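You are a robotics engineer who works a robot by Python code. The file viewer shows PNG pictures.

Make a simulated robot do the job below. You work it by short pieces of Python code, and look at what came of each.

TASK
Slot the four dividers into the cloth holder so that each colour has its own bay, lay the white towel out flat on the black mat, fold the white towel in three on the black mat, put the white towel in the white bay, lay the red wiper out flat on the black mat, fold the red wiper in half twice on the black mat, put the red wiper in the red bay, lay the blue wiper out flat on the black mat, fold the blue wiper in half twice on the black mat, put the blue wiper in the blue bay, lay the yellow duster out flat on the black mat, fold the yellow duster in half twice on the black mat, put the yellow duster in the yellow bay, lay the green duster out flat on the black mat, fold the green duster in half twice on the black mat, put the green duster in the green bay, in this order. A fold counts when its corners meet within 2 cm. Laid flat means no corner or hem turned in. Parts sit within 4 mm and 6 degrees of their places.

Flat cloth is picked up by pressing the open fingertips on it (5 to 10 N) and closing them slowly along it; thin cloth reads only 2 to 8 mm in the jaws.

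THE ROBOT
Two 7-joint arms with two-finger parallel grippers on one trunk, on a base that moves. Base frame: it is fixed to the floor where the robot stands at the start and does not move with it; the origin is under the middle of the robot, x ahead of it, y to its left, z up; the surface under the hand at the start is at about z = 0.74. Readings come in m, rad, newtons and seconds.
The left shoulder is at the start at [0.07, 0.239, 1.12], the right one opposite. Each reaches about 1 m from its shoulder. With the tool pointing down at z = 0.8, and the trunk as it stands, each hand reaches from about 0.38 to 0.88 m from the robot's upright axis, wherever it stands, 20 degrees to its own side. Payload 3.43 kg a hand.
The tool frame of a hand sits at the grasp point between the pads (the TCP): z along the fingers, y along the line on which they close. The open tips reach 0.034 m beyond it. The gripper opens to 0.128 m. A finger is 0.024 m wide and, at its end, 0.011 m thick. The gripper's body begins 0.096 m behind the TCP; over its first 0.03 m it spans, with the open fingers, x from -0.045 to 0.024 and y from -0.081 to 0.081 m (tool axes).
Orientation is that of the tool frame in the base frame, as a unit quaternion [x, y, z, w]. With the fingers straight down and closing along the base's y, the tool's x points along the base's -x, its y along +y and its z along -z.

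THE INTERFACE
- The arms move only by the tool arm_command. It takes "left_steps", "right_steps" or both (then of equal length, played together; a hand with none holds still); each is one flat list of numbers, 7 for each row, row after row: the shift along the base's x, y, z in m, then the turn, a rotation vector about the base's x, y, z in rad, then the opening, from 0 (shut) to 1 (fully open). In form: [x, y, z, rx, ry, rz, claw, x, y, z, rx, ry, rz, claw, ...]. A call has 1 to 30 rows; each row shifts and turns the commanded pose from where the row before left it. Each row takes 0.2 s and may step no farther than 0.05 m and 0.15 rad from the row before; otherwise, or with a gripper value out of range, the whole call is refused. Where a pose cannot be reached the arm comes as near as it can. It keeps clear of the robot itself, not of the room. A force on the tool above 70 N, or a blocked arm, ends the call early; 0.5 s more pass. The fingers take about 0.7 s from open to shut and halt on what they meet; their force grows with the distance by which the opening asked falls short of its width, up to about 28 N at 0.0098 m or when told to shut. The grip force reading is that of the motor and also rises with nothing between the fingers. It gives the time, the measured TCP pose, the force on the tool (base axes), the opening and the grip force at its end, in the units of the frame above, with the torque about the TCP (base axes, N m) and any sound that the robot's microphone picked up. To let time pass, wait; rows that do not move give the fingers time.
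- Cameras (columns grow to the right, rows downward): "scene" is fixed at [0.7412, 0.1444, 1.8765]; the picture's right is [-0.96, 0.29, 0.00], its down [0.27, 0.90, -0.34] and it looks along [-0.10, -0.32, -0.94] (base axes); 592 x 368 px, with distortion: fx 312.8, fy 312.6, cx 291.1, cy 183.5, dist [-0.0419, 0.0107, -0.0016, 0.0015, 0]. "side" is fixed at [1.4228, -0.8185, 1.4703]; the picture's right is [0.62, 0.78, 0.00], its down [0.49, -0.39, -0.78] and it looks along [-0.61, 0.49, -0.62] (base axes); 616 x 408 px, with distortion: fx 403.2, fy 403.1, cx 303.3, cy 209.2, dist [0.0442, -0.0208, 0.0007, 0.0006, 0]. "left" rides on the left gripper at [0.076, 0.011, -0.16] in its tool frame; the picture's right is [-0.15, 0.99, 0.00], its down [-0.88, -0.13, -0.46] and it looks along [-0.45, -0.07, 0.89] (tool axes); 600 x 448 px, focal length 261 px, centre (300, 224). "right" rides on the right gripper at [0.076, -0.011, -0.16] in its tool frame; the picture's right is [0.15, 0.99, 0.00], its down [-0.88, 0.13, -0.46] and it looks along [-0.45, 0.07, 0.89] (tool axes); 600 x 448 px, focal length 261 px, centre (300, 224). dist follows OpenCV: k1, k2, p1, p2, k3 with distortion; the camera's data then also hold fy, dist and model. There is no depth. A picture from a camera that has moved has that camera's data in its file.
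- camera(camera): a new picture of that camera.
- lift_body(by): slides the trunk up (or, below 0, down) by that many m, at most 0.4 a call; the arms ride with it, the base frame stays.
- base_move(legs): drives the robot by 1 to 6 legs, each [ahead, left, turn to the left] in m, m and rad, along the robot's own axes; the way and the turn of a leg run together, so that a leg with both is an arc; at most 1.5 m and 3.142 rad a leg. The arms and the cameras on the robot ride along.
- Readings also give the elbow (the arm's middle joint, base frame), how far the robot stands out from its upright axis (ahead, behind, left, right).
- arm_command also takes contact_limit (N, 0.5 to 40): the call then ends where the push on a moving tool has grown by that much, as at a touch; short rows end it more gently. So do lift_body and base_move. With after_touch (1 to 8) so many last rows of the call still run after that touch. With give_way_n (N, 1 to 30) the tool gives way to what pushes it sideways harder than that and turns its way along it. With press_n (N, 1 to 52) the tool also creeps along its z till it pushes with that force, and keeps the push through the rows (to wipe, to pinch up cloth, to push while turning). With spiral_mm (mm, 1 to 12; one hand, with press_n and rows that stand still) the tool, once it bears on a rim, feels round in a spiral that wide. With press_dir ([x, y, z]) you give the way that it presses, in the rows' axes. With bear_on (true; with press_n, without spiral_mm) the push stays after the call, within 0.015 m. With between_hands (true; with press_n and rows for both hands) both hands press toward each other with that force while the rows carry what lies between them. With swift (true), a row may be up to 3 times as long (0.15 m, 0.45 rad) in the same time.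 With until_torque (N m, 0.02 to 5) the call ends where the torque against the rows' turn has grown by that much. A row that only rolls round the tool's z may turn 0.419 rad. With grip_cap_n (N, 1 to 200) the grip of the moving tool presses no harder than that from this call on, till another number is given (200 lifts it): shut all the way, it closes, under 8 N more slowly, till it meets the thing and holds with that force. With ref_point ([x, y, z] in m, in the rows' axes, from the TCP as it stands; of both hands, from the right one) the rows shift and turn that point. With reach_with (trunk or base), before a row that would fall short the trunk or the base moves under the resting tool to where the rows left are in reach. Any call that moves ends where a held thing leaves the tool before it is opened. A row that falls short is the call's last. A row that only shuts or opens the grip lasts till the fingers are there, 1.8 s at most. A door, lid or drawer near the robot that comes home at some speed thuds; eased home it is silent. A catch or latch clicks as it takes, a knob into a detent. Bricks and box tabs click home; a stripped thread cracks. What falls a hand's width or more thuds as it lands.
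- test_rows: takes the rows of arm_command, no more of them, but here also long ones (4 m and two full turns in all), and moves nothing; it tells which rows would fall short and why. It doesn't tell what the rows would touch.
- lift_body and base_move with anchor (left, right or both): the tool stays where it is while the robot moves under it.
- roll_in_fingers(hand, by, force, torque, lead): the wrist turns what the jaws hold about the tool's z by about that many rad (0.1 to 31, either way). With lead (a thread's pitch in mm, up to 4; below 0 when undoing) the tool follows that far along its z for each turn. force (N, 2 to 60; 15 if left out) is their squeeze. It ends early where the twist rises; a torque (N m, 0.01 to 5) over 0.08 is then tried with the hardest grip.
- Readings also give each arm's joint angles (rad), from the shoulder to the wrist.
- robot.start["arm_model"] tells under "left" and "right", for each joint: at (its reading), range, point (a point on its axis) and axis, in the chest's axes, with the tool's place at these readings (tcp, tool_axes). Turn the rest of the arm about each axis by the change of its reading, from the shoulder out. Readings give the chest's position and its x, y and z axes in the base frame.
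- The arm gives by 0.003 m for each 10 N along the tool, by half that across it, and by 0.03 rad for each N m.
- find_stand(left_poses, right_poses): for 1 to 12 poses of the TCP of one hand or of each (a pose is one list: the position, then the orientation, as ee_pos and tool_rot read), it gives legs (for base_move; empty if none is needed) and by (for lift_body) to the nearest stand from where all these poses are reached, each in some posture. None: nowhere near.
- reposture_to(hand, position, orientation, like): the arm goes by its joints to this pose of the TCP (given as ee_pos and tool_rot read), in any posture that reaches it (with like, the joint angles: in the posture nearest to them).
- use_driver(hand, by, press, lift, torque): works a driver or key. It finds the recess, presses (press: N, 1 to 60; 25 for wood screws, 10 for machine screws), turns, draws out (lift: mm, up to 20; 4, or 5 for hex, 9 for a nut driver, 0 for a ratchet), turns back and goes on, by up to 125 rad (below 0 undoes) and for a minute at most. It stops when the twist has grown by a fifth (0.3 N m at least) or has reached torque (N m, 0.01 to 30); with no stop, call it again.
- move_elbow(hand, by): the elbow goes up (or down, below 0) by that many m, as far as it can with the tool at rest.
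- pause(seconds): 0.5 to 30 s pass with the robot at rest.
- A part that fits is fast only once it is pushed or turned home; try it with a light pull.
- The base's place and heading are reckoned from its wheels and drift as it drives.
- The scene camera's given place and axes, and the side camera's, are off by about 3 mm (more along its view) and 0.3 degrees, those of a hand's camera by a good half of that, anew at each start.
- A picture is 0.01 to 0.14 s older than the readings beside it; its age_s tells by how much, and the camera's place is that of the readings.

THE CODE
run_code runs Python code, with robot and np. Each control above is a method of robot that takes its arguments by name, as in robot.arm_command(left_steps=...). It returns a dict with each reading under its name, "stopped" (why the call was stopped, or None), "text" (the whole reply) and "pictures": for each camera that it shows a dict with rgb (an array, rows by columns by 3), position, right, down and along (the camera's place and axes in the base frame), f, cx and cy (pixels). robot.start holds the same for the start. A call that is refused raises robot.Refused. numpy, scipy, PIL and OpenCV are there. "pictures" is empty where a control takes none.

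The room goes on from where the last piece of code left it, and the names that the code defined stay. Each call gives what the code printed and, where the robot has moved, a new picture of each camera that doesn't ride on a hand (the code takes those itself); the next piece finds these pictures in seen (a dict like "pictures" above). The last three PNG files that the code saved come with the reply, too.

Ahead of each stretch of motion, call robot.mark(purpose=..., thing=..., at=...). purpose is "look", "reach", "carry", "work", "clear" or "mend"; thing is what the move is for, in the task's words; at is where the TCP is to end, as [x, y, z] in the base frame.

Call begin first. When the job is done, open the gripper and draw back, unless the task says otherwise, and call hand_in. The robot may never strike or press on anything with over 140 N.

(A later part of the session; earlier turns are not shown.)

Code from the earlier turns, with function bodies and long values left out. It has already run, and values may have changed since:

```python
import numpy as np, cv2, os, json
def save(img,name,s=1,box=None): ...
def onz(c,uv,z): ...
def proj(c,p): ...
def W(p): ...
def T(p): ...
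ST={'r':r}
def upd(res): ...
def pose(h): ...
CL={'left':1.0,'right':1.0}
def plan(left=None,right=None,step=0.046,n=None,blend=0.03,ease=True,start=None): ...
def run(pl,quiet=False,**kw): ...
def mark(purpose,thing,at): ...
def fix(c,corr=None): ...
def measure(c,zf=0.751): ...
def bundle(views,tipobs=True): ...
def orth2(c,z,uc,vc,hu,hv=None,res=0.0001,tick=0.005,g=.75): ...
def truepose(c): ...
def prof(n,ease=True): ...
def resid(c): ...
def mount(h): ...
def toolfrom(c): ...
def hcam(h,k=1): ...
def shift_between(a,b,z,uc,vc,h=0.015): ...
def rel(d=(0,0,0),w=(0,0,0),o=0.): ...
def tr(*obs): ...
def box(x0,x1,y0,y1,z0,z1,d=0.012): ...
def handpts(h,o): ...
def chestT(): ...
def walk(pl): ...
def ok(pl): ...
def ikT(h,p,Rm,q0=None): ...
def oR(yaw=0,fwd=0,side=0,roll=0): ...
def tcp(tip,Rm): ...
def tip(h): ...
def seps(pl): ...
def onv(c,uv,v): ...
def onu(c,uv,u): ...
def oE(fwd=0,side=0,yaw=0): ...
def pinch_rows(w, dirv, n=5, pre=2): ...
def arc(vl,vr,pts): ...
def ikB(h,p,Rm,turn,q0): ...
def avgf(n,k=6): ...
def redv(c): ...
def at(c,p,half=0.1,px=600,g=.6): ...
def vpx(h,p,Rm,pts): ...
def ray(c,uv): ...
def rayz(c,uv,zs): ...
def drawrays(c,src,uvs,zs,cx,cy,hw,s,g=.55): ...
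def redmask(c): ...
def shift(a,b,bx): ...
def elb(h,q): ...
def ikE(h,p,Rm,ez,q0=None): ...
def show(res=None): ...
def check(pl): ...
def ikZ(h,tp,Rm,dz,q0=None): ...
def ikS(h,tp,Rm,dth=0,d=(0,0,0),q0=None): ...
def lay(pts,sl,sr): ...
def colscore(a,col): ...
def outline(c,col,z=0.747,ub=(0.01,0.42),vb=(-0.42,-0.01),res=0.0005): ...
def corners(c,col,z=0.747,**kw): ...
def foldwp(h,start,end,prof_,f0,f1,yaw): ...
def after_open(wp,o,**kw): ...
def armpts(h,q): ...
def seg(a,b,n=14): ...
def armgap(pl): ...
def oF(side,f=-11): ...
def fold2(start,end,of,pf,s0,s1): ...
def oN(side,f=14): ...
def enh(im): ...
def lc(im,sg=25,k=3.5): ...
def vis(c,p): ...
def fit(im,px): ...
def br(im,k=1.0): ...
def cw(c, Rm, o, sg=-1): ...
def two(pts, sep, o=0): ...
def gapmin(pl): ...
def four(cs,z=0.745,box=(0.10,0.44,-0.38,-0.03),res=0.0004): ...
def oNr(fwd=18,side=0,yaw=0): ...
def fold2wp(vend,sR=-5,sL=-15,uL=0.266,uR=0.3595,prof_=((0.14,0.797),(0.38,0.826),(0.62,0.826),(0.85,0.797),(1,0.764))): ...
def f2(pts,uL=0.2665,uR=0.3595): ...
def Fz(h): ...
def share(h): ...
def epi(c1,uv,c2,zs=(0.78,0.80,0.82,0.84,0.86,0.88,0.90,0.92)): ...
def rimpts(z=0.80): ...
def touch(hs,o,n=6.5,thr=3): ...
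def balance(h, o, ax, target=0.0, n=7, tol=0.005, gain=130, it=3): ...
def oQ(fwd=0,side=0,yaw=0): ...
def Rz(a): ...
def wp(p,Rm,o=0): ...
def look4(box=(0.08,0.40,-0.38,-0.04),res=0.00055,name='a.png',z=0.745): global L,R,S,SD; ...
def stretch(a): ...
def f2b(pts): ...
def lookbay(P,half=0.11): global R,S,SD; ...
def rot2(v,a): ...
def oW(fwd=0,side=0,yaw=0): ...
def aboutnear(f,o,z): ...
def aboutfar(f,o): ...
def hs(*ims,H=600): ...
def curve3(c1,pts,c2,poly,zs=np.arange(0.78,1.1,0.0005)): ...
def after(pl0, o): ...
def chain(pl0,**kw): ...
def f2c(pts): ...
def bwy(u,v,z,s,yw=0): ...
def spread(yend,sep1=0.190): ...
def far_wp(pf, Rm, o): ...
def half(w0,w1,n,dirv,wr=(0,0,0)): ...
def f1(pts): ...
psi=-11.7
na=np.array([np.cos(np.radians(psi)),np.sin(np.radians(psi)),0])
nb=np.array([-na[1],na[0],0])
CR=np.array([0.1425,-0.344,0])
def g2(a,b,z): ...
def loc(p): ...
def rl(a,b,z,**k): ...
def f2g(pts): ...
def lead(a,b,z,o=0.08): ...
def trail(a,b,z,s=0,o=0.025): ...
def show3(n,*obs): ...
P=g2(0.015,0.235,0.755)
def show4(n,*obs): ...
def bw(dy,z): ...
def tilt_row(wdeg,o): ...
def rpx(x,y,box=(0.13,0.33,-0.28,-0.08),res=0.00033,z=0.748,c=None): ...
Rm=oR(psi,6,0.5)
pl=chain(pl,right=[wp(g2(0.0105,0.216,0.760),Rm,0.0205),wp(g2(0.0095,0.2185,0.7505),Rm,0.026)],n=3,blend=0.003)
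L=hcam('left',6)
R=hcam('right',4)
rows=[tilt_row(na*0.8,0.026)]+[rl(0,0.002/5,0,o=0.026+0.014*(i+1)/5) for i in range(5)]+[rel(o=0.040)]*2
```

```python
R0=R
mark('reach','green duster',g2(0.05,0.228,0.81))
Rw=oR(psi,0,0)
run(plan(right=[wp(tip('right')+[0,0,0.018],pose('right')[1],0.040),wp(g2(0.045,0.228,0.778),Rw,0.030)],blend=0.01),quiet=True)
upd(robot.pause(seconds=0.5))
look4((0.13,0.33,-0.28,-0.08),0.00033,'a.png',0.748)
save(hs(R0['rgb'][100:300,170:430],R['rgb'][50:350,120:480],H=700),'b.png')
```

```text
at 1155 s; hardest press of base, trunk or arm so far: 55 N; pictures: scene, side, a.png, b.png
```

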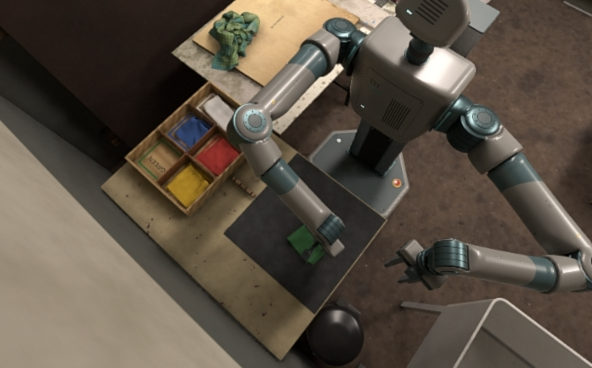

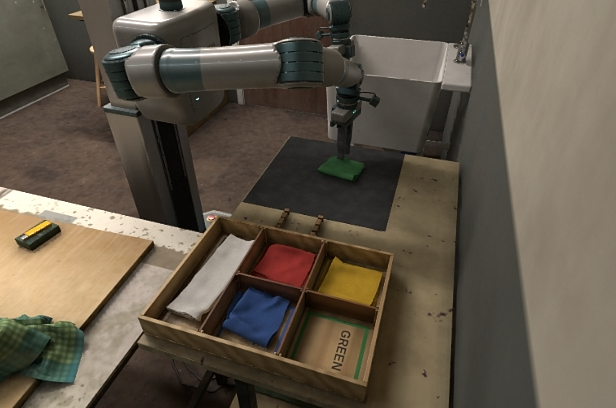

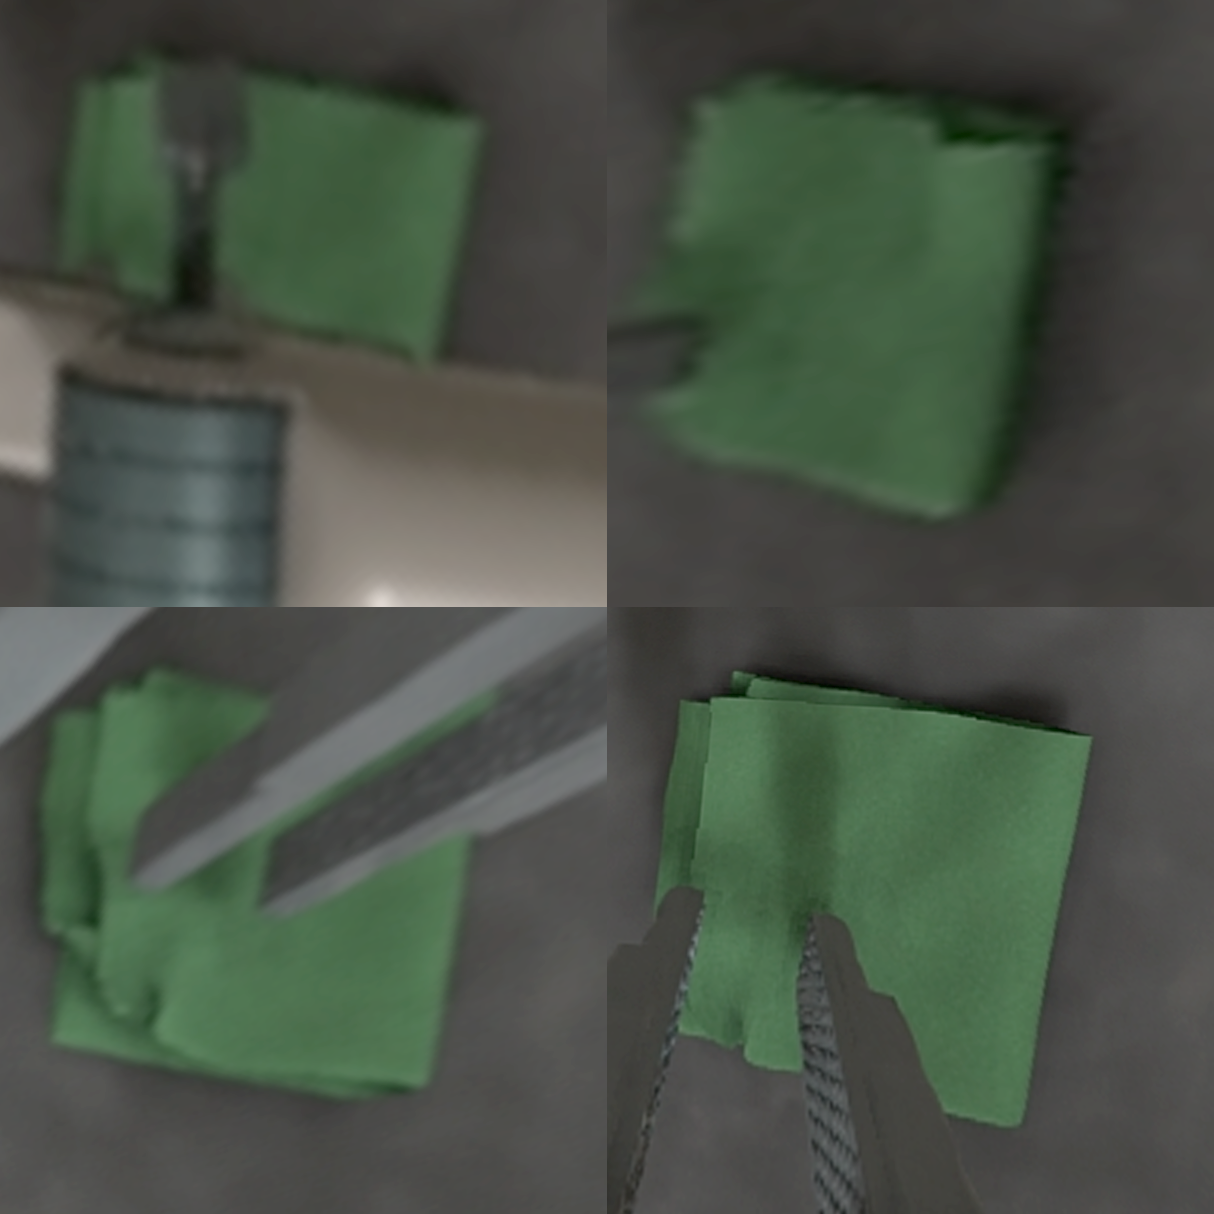

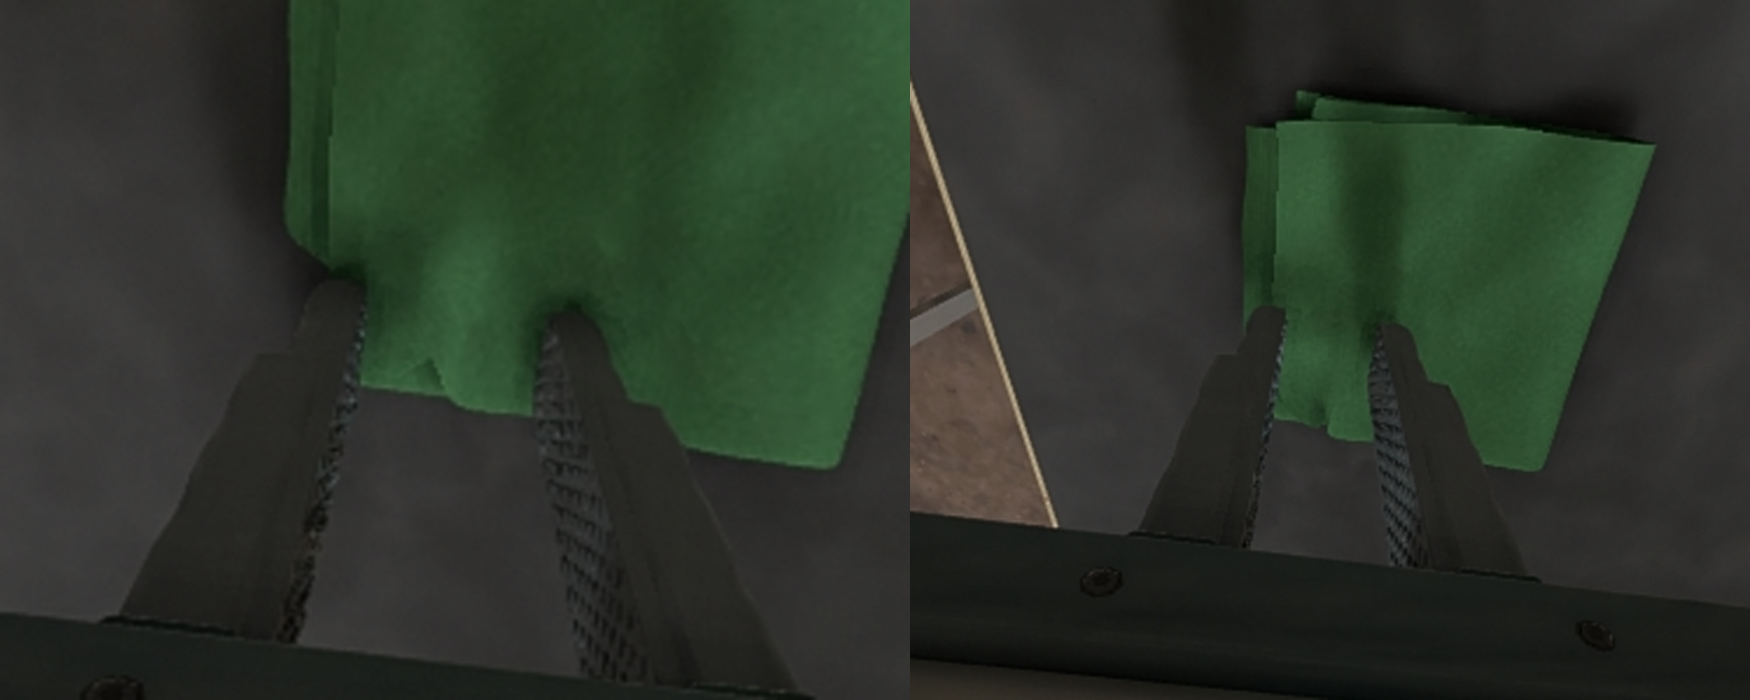

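```python
P=g2(0.055,0.22,0.75)
print(proj(L,P),proj(R,P))
```

```text
[ -76.8396 -237.19  ] [268.4865 420.3765]
at 1155 s; hardest press of base, trunk or arm so far: 55 N; pictures: none, as the robot has not moved
```

```python
P=g2(0.055,0.225,0.75)
save(hs(at(L,P,0.075,px=900),at(R,P,0.075,px=900),H=900),'a.png')
print(proj(fix(L),W(P)),proj(fix(R),W(P)))
for nm,(x,y) in dict(C1=(733-607,672-607),C2=(752-607,679-607),C3=(680-607,702-607),C4=(712-607,698-607)).items():
    uv=rpx(x,y)
    print(nm,uv,[loc(T(onz(fix(R),uv,z))) for z in (0.744,0.748,0.752,0.756)])
```

```text
[175.3886 229.316 ] [306.2676 175.2945]
C1 [285.3595  89.0043] [array([0.1174, 0.2517, 0.744 ]), array([0.1175, 0.2515, 0.748 ]), array([0.1175, 0.2513, 0.752 ]), array([0.1176, 0.2511, 0.756 ])]
C2 [293.8917  92.0149] [array([0.1164, 0.2449, 0.744 ]), array([0.1165, 0.2449, 0.748 ]), array([0.1166, 0.2448, 0.752 ]), array([0.1166, 0.2447, 0.756 ])]
C3 [263.5931 104.699 ] [array([0.104 , 0.2671, 0.744 ]), array([0.1043, 0.2666, 0.748 ]), array([0.1045, 0.2661, 0.752 ]), array([0.1048, 0.2656, 0.756 ])]
C4 [277.1426 102.0956] [array([0.1075, 0.2568, 0.744 ]), array([0.1077, 0.2565, 0.748 ]), array([0.1079, 0.2562, 0.752 ]), array([0.1081, 0.2559, 0.756 ])]
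at 1155 s; hardest press of base, trunk or arm so far: 55 N; pictures: a.png
```

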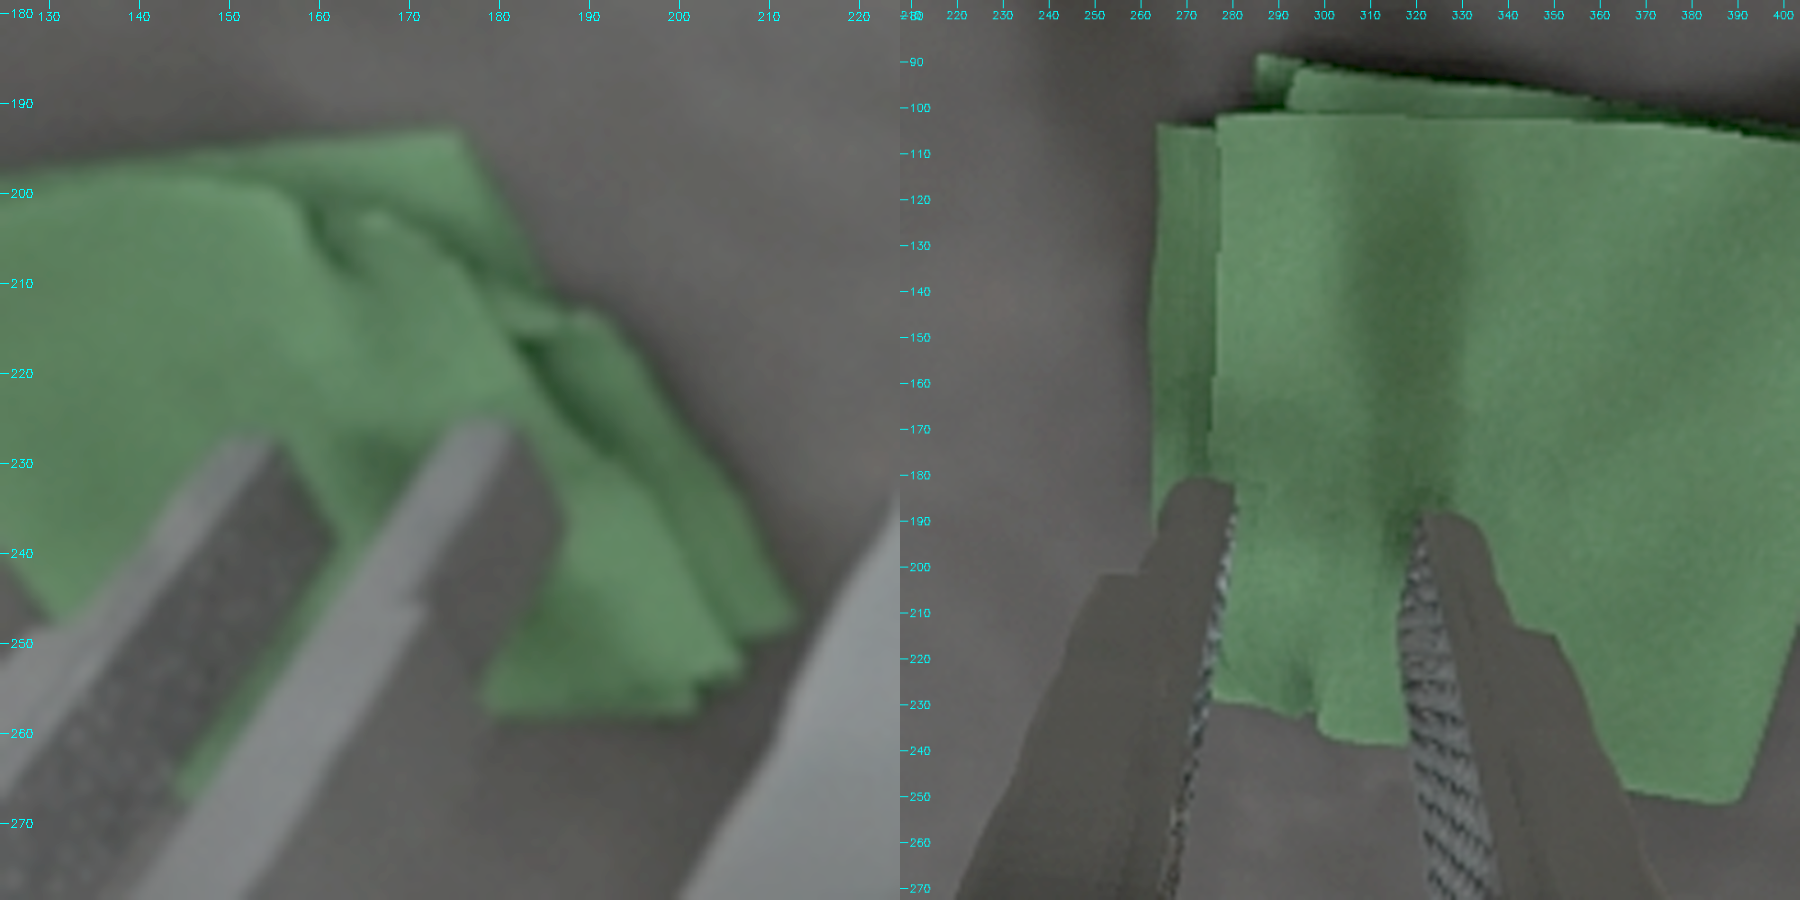

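```python
import linecache
import re
Rw=oR(psi,0,-5); yv=Rw[:,1]; print(yv)
o=0.030
wr=[lead(0.080,0.2535,0.765,o),lead(0.088,0.2545,0.754,o),lead(0.088,0.2545,0.747,o)]
pl=plan(right=wr,n=5,blend=0.004); print(ok(pl))
mark('work','green duster',wr[-1][0])
r=run(pl,quiet=True); print(r['stopped'],loc(tip('right')),share('right')['F'])
touch(['right'],o,n=3,thr=1.5)
print(loc(tip('right')+pose('right')[1][:,1]*o/2))
look4((0.13,0.33,-0.28,-0.08),0.00033,'a.png',0.746)
```

```text
[-0.202  -0.9755  0.0872]
hands apart (0.083, 0) max u {'left': 0.209, 'right': 0.387} body z {'left': 0.998, 'right': 0.871} finger z {'left': 0.876, 'right': 0.746}
 | right elbow z>=1.14 margin (0.3, 2) q [ 1.68 -0.1  -2.01  1.32 -1.34  1.25  1.55]
rows 5 | every row is in reach
True
None [0.0893 0.2409 0.7486] [-0.   0.4 -0.3]
right {'F': array([-0.5,  0.3,  1.8]), 'du': np.float64(0.0192), 'dv': np.float64(-0.0095)} [ 0.2786 -0.1267  0.7457]
[0.0892 0.2254 0.747 ]
at 1157 s; hardest press of base, trunk or arm so far: 55 N; pictures: scene, side, a.png
```

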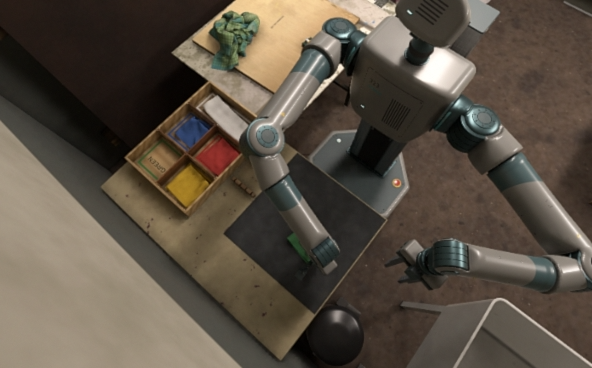

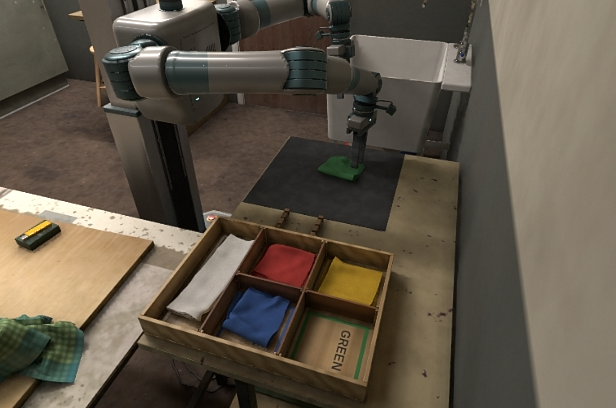

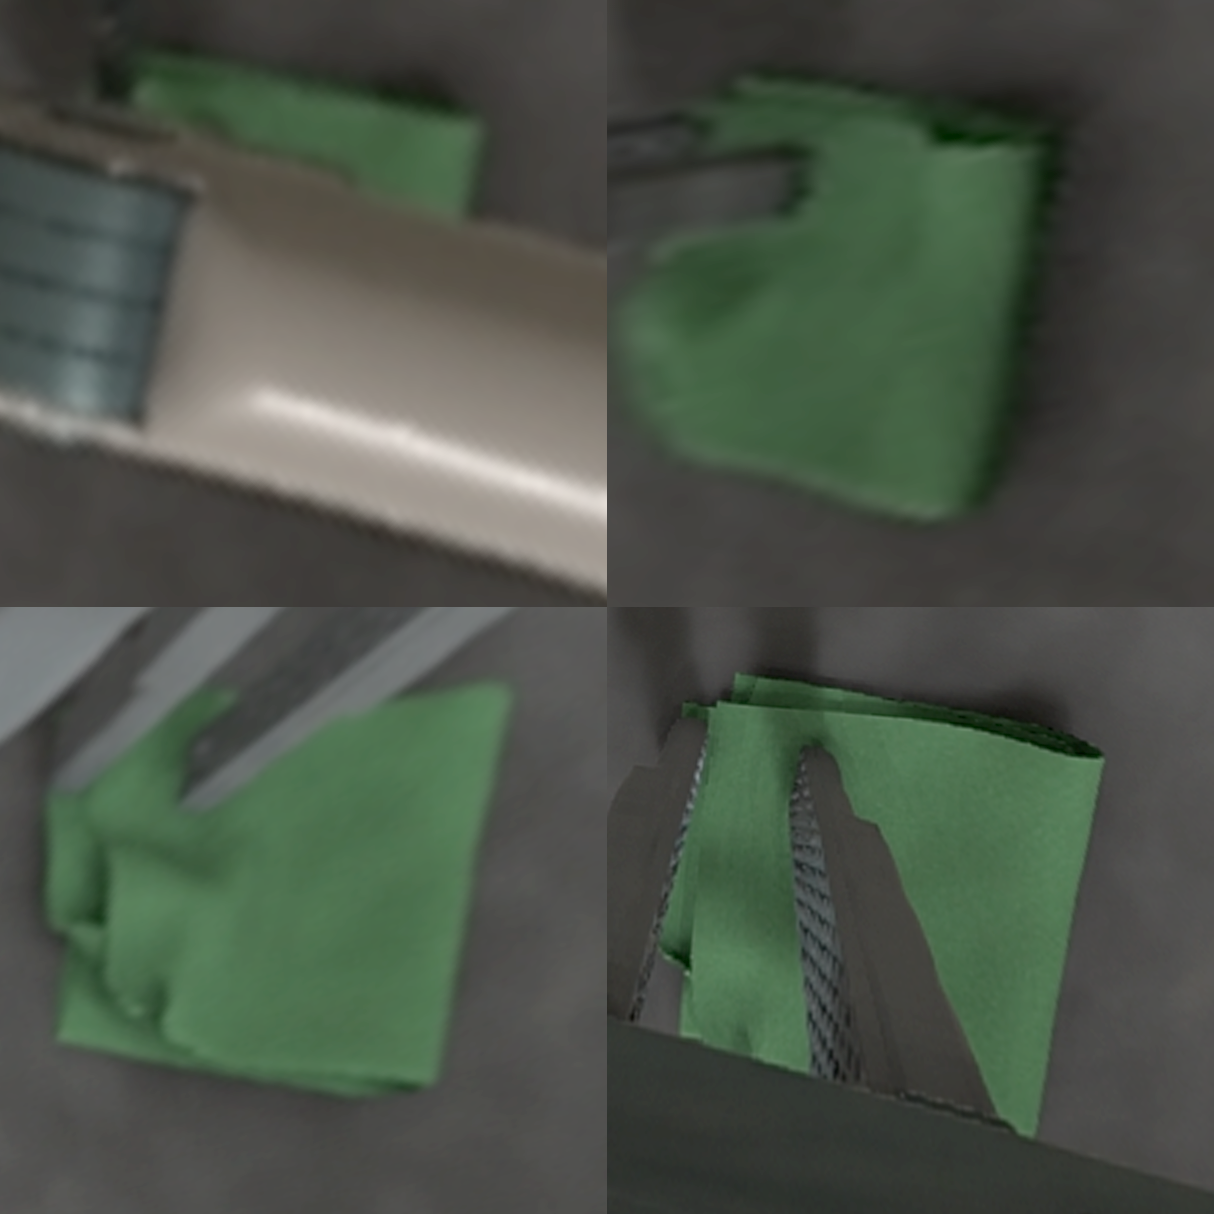

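```python
mark('work','green duster',tcp(tip('right')+0.010*na-0.013*nb,Rw))
rows=[rel(o=o)]+[rl(0.010/5,-0.013/5,0,o=o)]*5+[rel(o=o)]*2
r=run({'right':rows},quiet=True,press_n=3,press_dir=[0,0,-1]); print(r['stopped'])
print(share('right'), loc(tip('right')))
look4((0.13,0.33,-0.28,-0.08),0.00033,'a.png',0.746)
P=g2(0.08,0.235,0.748)
save(hs(at(L,P,0.075,px=900),at(R,P,0.06,px=900),H=900),'b.png')
```

```text
None
{'F': array([-1.2,  2.8,  3.7]), 'du': np.float64(0.014), 'dv': np.float64(0.0011)} [0.0972 0.227  0.7457]
at 1159 s; hardest press of base, trunk or arm so far: 55 N; pictures: scene, side, a.png, b.png
```

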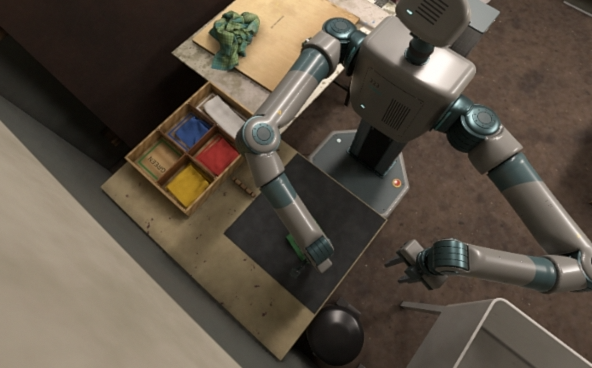

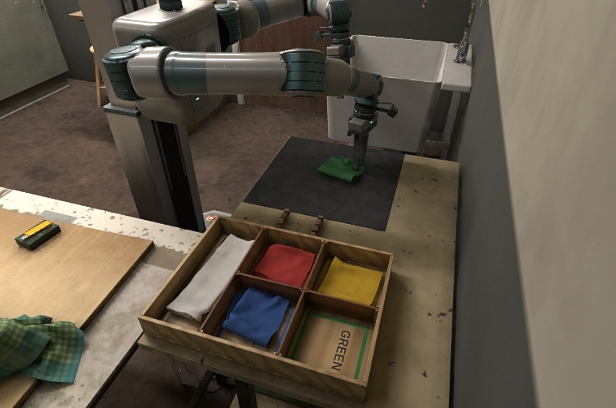

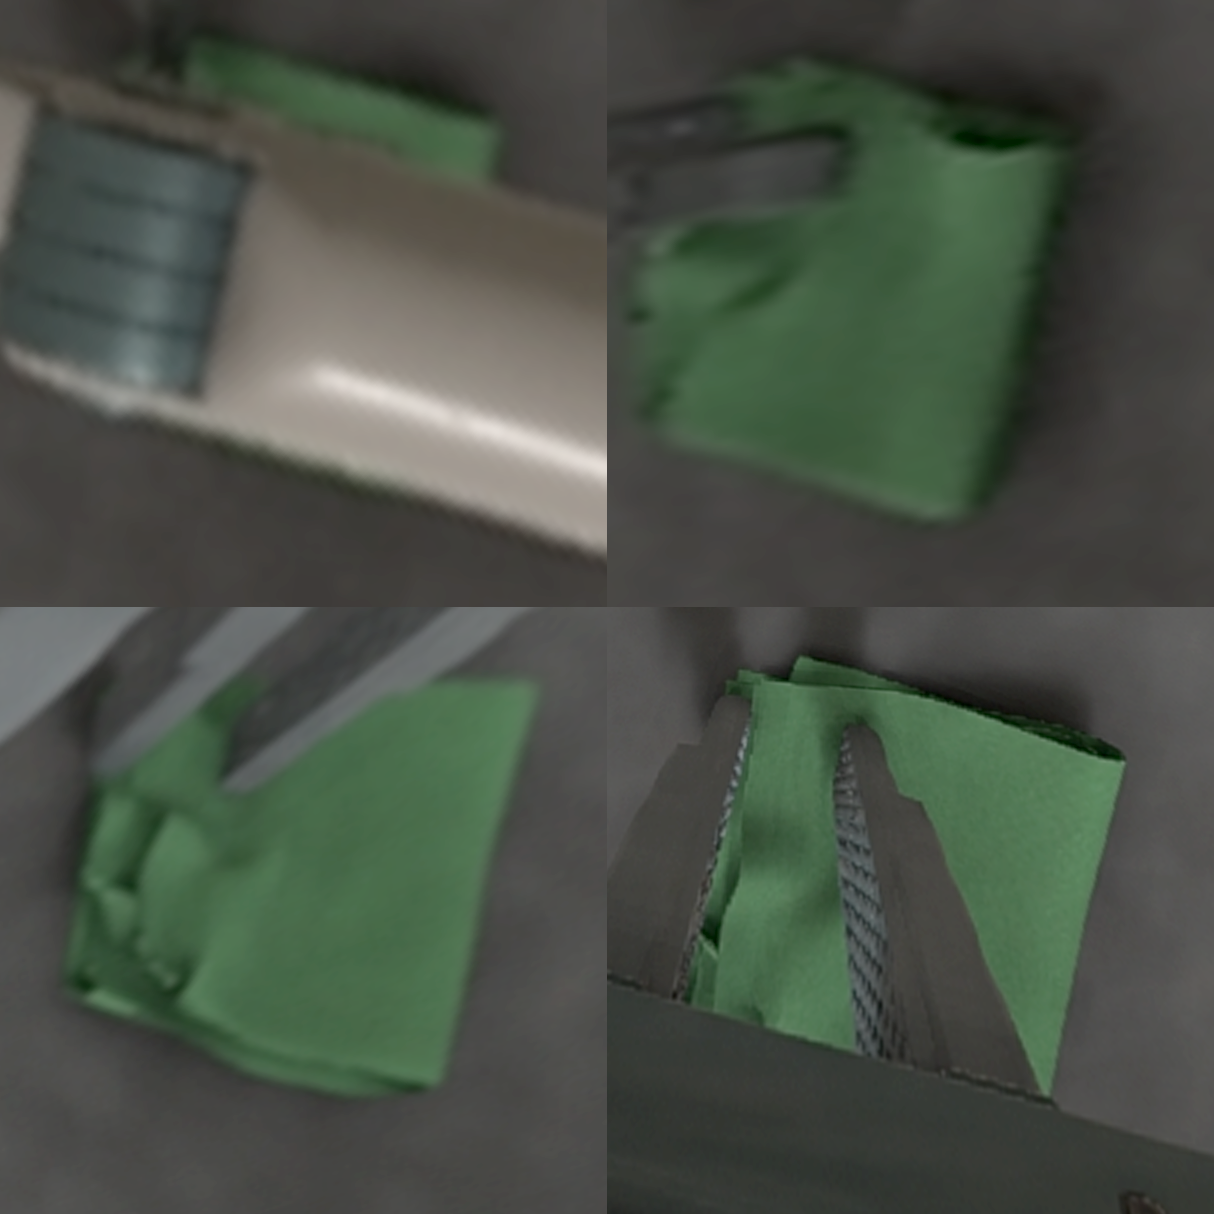

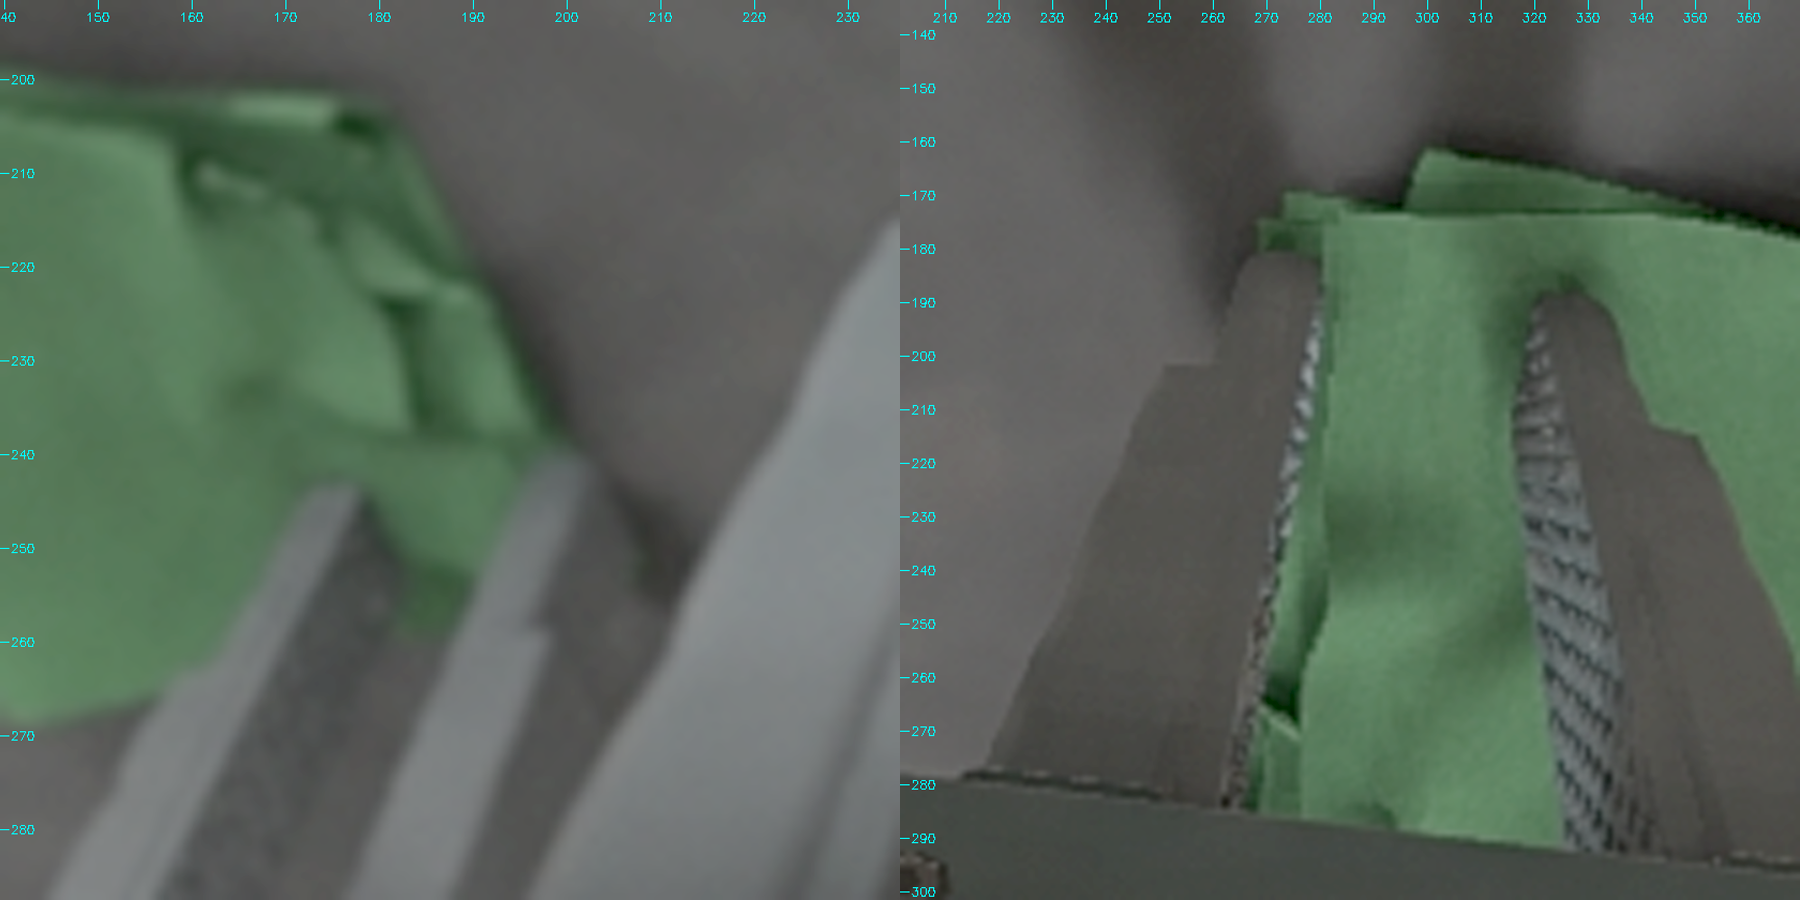

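```python
def cs(d,z=0.746):
    out={k:loc(T(onz(fix(R),np.array(uv,float),z))) for k,uv in d.items()}
    for k,v in out.items(): print(k,v)
    ks=list(out); print({a+b:round(1000*float(np.linalg.norm(out[a][:2]-out[b][:2])),1) for i,a in enumerate(ks) for b in ks[i+1:]})
cs(dict(C1=(273,169.3),C2=(300,161),C3=(268.5,174.3),C4=(282.5,173.3)))
mark('mend','green duster',tcp(tip('right')-0.008*na+0.019*nb,Rw))
rows=[rl(-0.009/6,0.019/6,0,o=o)]*6+[rel(o=o)]*2
r=run({'right':rows},quiet=True,press_n=3,press_dir=[0,0,-1]); print(r['stopped'])
print(share('right'), loc(tip('right')))
look4((0.13,0.33,-0.28,-0.08),0.00033,'a.png',0.746)
P=g2(0.08,0.245,0.748)
save(hs(at(L,P,0.075,px=900),at(R,P,0.06,px=900),H=900),'b.png')
```

```text
C1 [0.1189 0.2501 0.746 ]
C2 [0.1276 0.231  0.746 ]
C3 [0.1146 0.2531 0.746 ]
C4 [0.1167 0.2427 0.746 ]
{'C1C2': 21.0, 'C1C3': 5.2, 'C1C4': 7.7, 'C2C3': 25.6, 'C2C4': 16.0, 'C3C4': 10.6}
None
{'F': array([ 0.3, -1.5,  2.5]), 'du': np.float64(-0.0079), 'dv': np.float64(-0.0263)} [0.0897 0.2457 0.746 ]
at 1161 s; hardest press of base, trunk or arm so far: 55 N; pictures: scene, side, a.png, b.png
```

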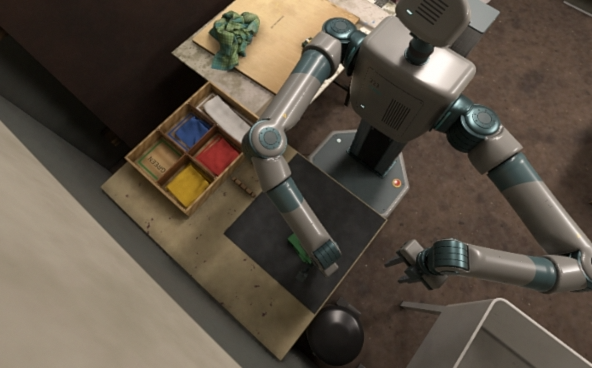

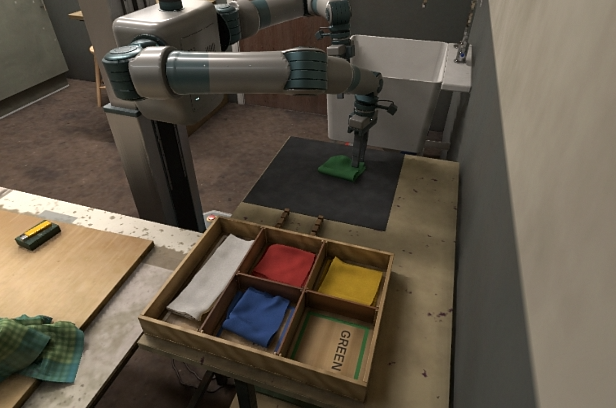

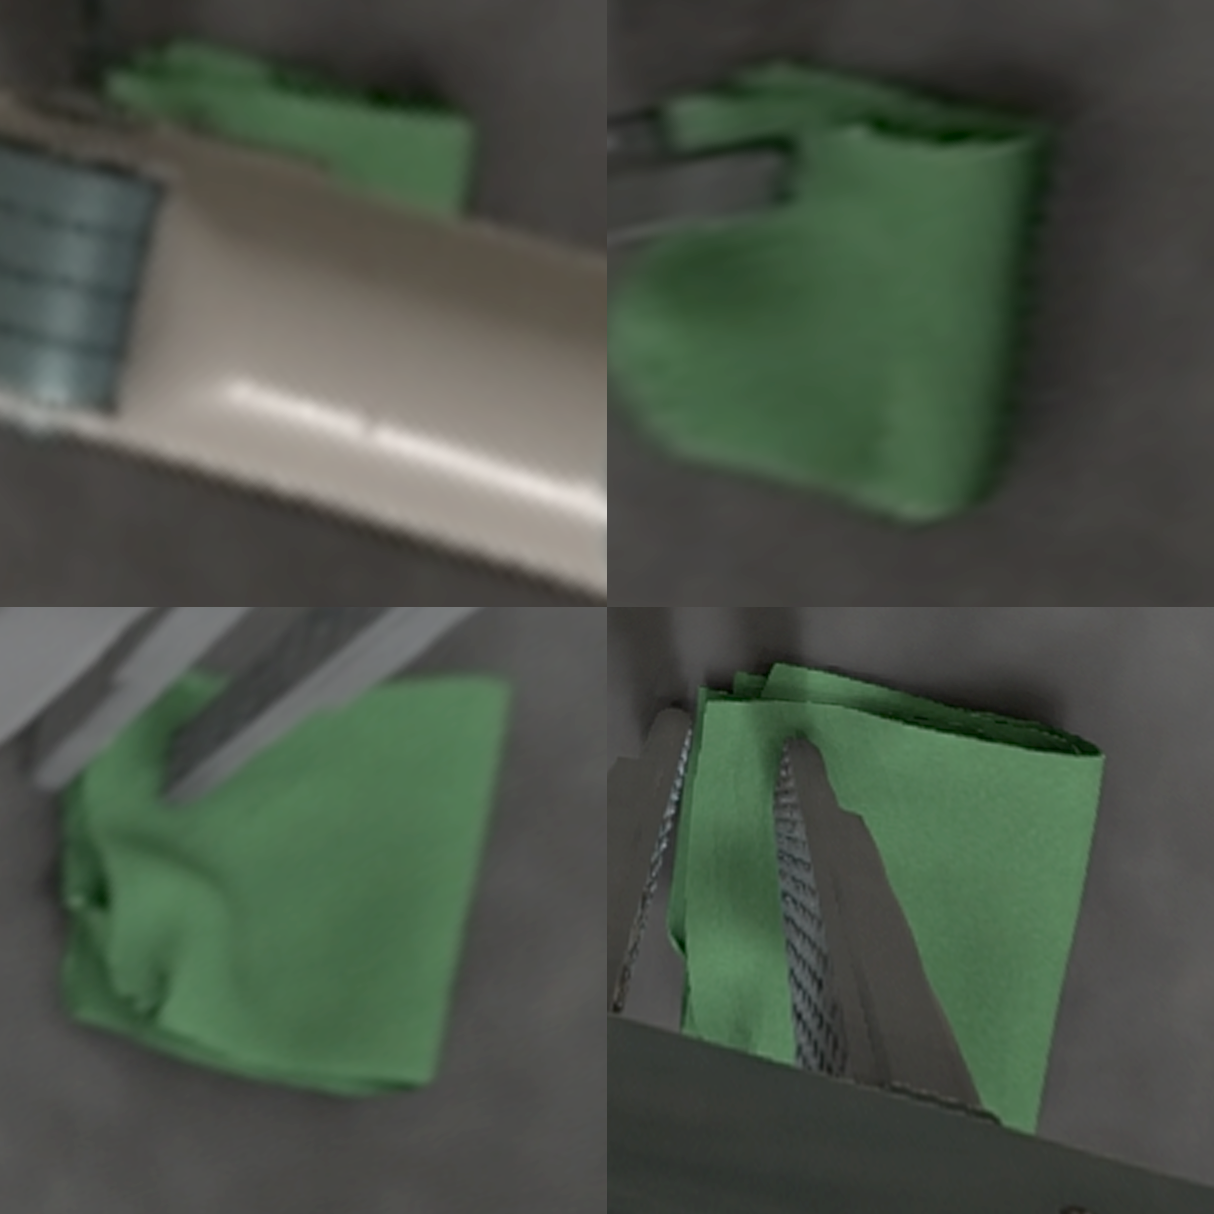

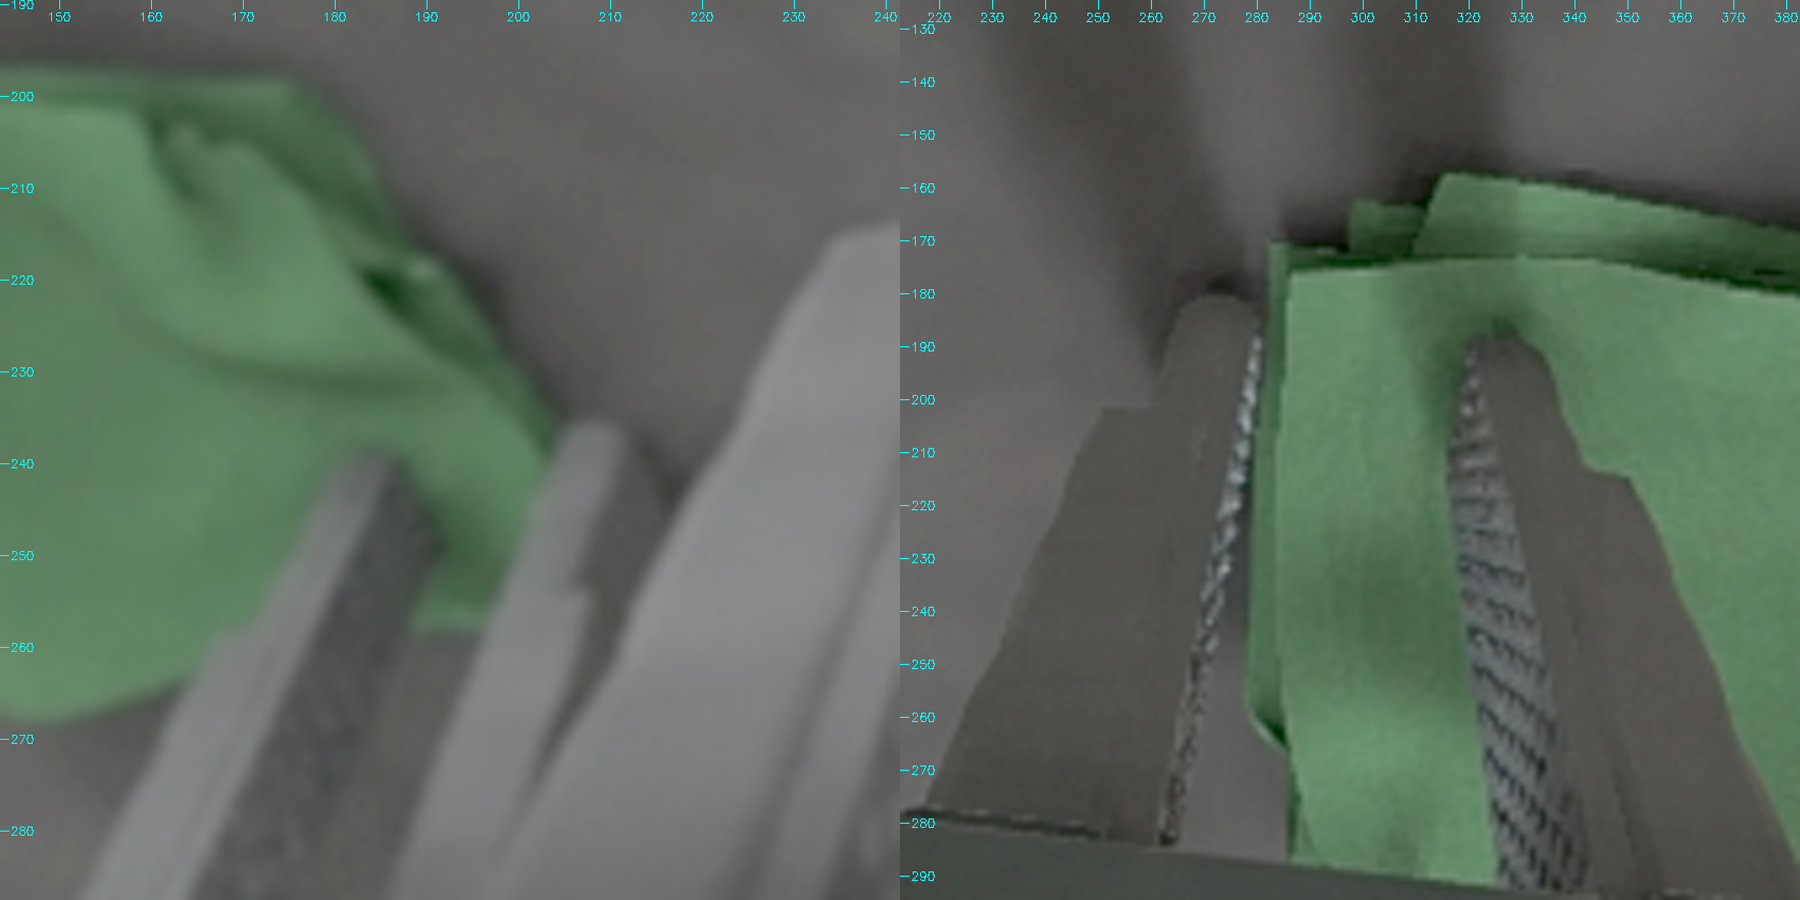

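```python
cs(dict(C1=(297.7,162.5),C2=(315,157.3),C3=(282.3,169.7),C4=(286,175.5)))
th=np.radians(20); e=-np.sin(th)*na+np.cos(th)*nb
Rw2=oR(psi+20,0,-1); o=0.042
pA=g2(0.1248,0.232,0.764)
wr=[wp(tip('right')+[0,0,0.012],pose('right')[1],0.032),wp(pA+e*o/2,Rw2,o)]
pl=plan(right=wr,blend=0.006); print(ok(pl),armgap(pl).min())
mark('reach','green duster',wr[-1][0])
r=run(pl,quiet=True); print(r['stopped'],loc(tip('right')),share('right')['F'])
look4((0.13,0.33,-0.28,-0.08),0.00033,'a.png',0.746)
P=g2(0.09,0.235,0.748)
save(hs(at(L,P,0.075,px=900),at(R,P,0.06,px=900),H=900),'b.png')
```

```text
C1 [0.1178 0.251  0.746 ]
C2 [0.1233 0.2388 0.746 ]
C3 [0.111  0.2617 0.746 ]
C4 [0.1069 0.2584 0.746 ]
{'C1C2': 13.4, 'C1C3': 12.7, 'C1C4': 13.2, 'C2C3': 26.0, 'C2C4': 25.6, 'C3C4': 5.3}
hands apart (0.103, 0) max u {'left': 0.209, 'right': 0.409} body z {'left': 0.998, 'right': 0.868} finger z {'left': 0.876, 'right': 0.743}
 | right elbow z>=1.14 margin (0.29, 2) q [ 1.66 -0.07 -1.95  1.26 -1.37  1.25  1.13]
rows 3 | every row is in reach
True 0.258
None [0.1186 0.2509 0.7615] [-0.4 -0.8 -0.7]
at 1162 s; hardest press of base, trunk or arm so far: 55 N; pictures: scene, side, a.png, b.png
```

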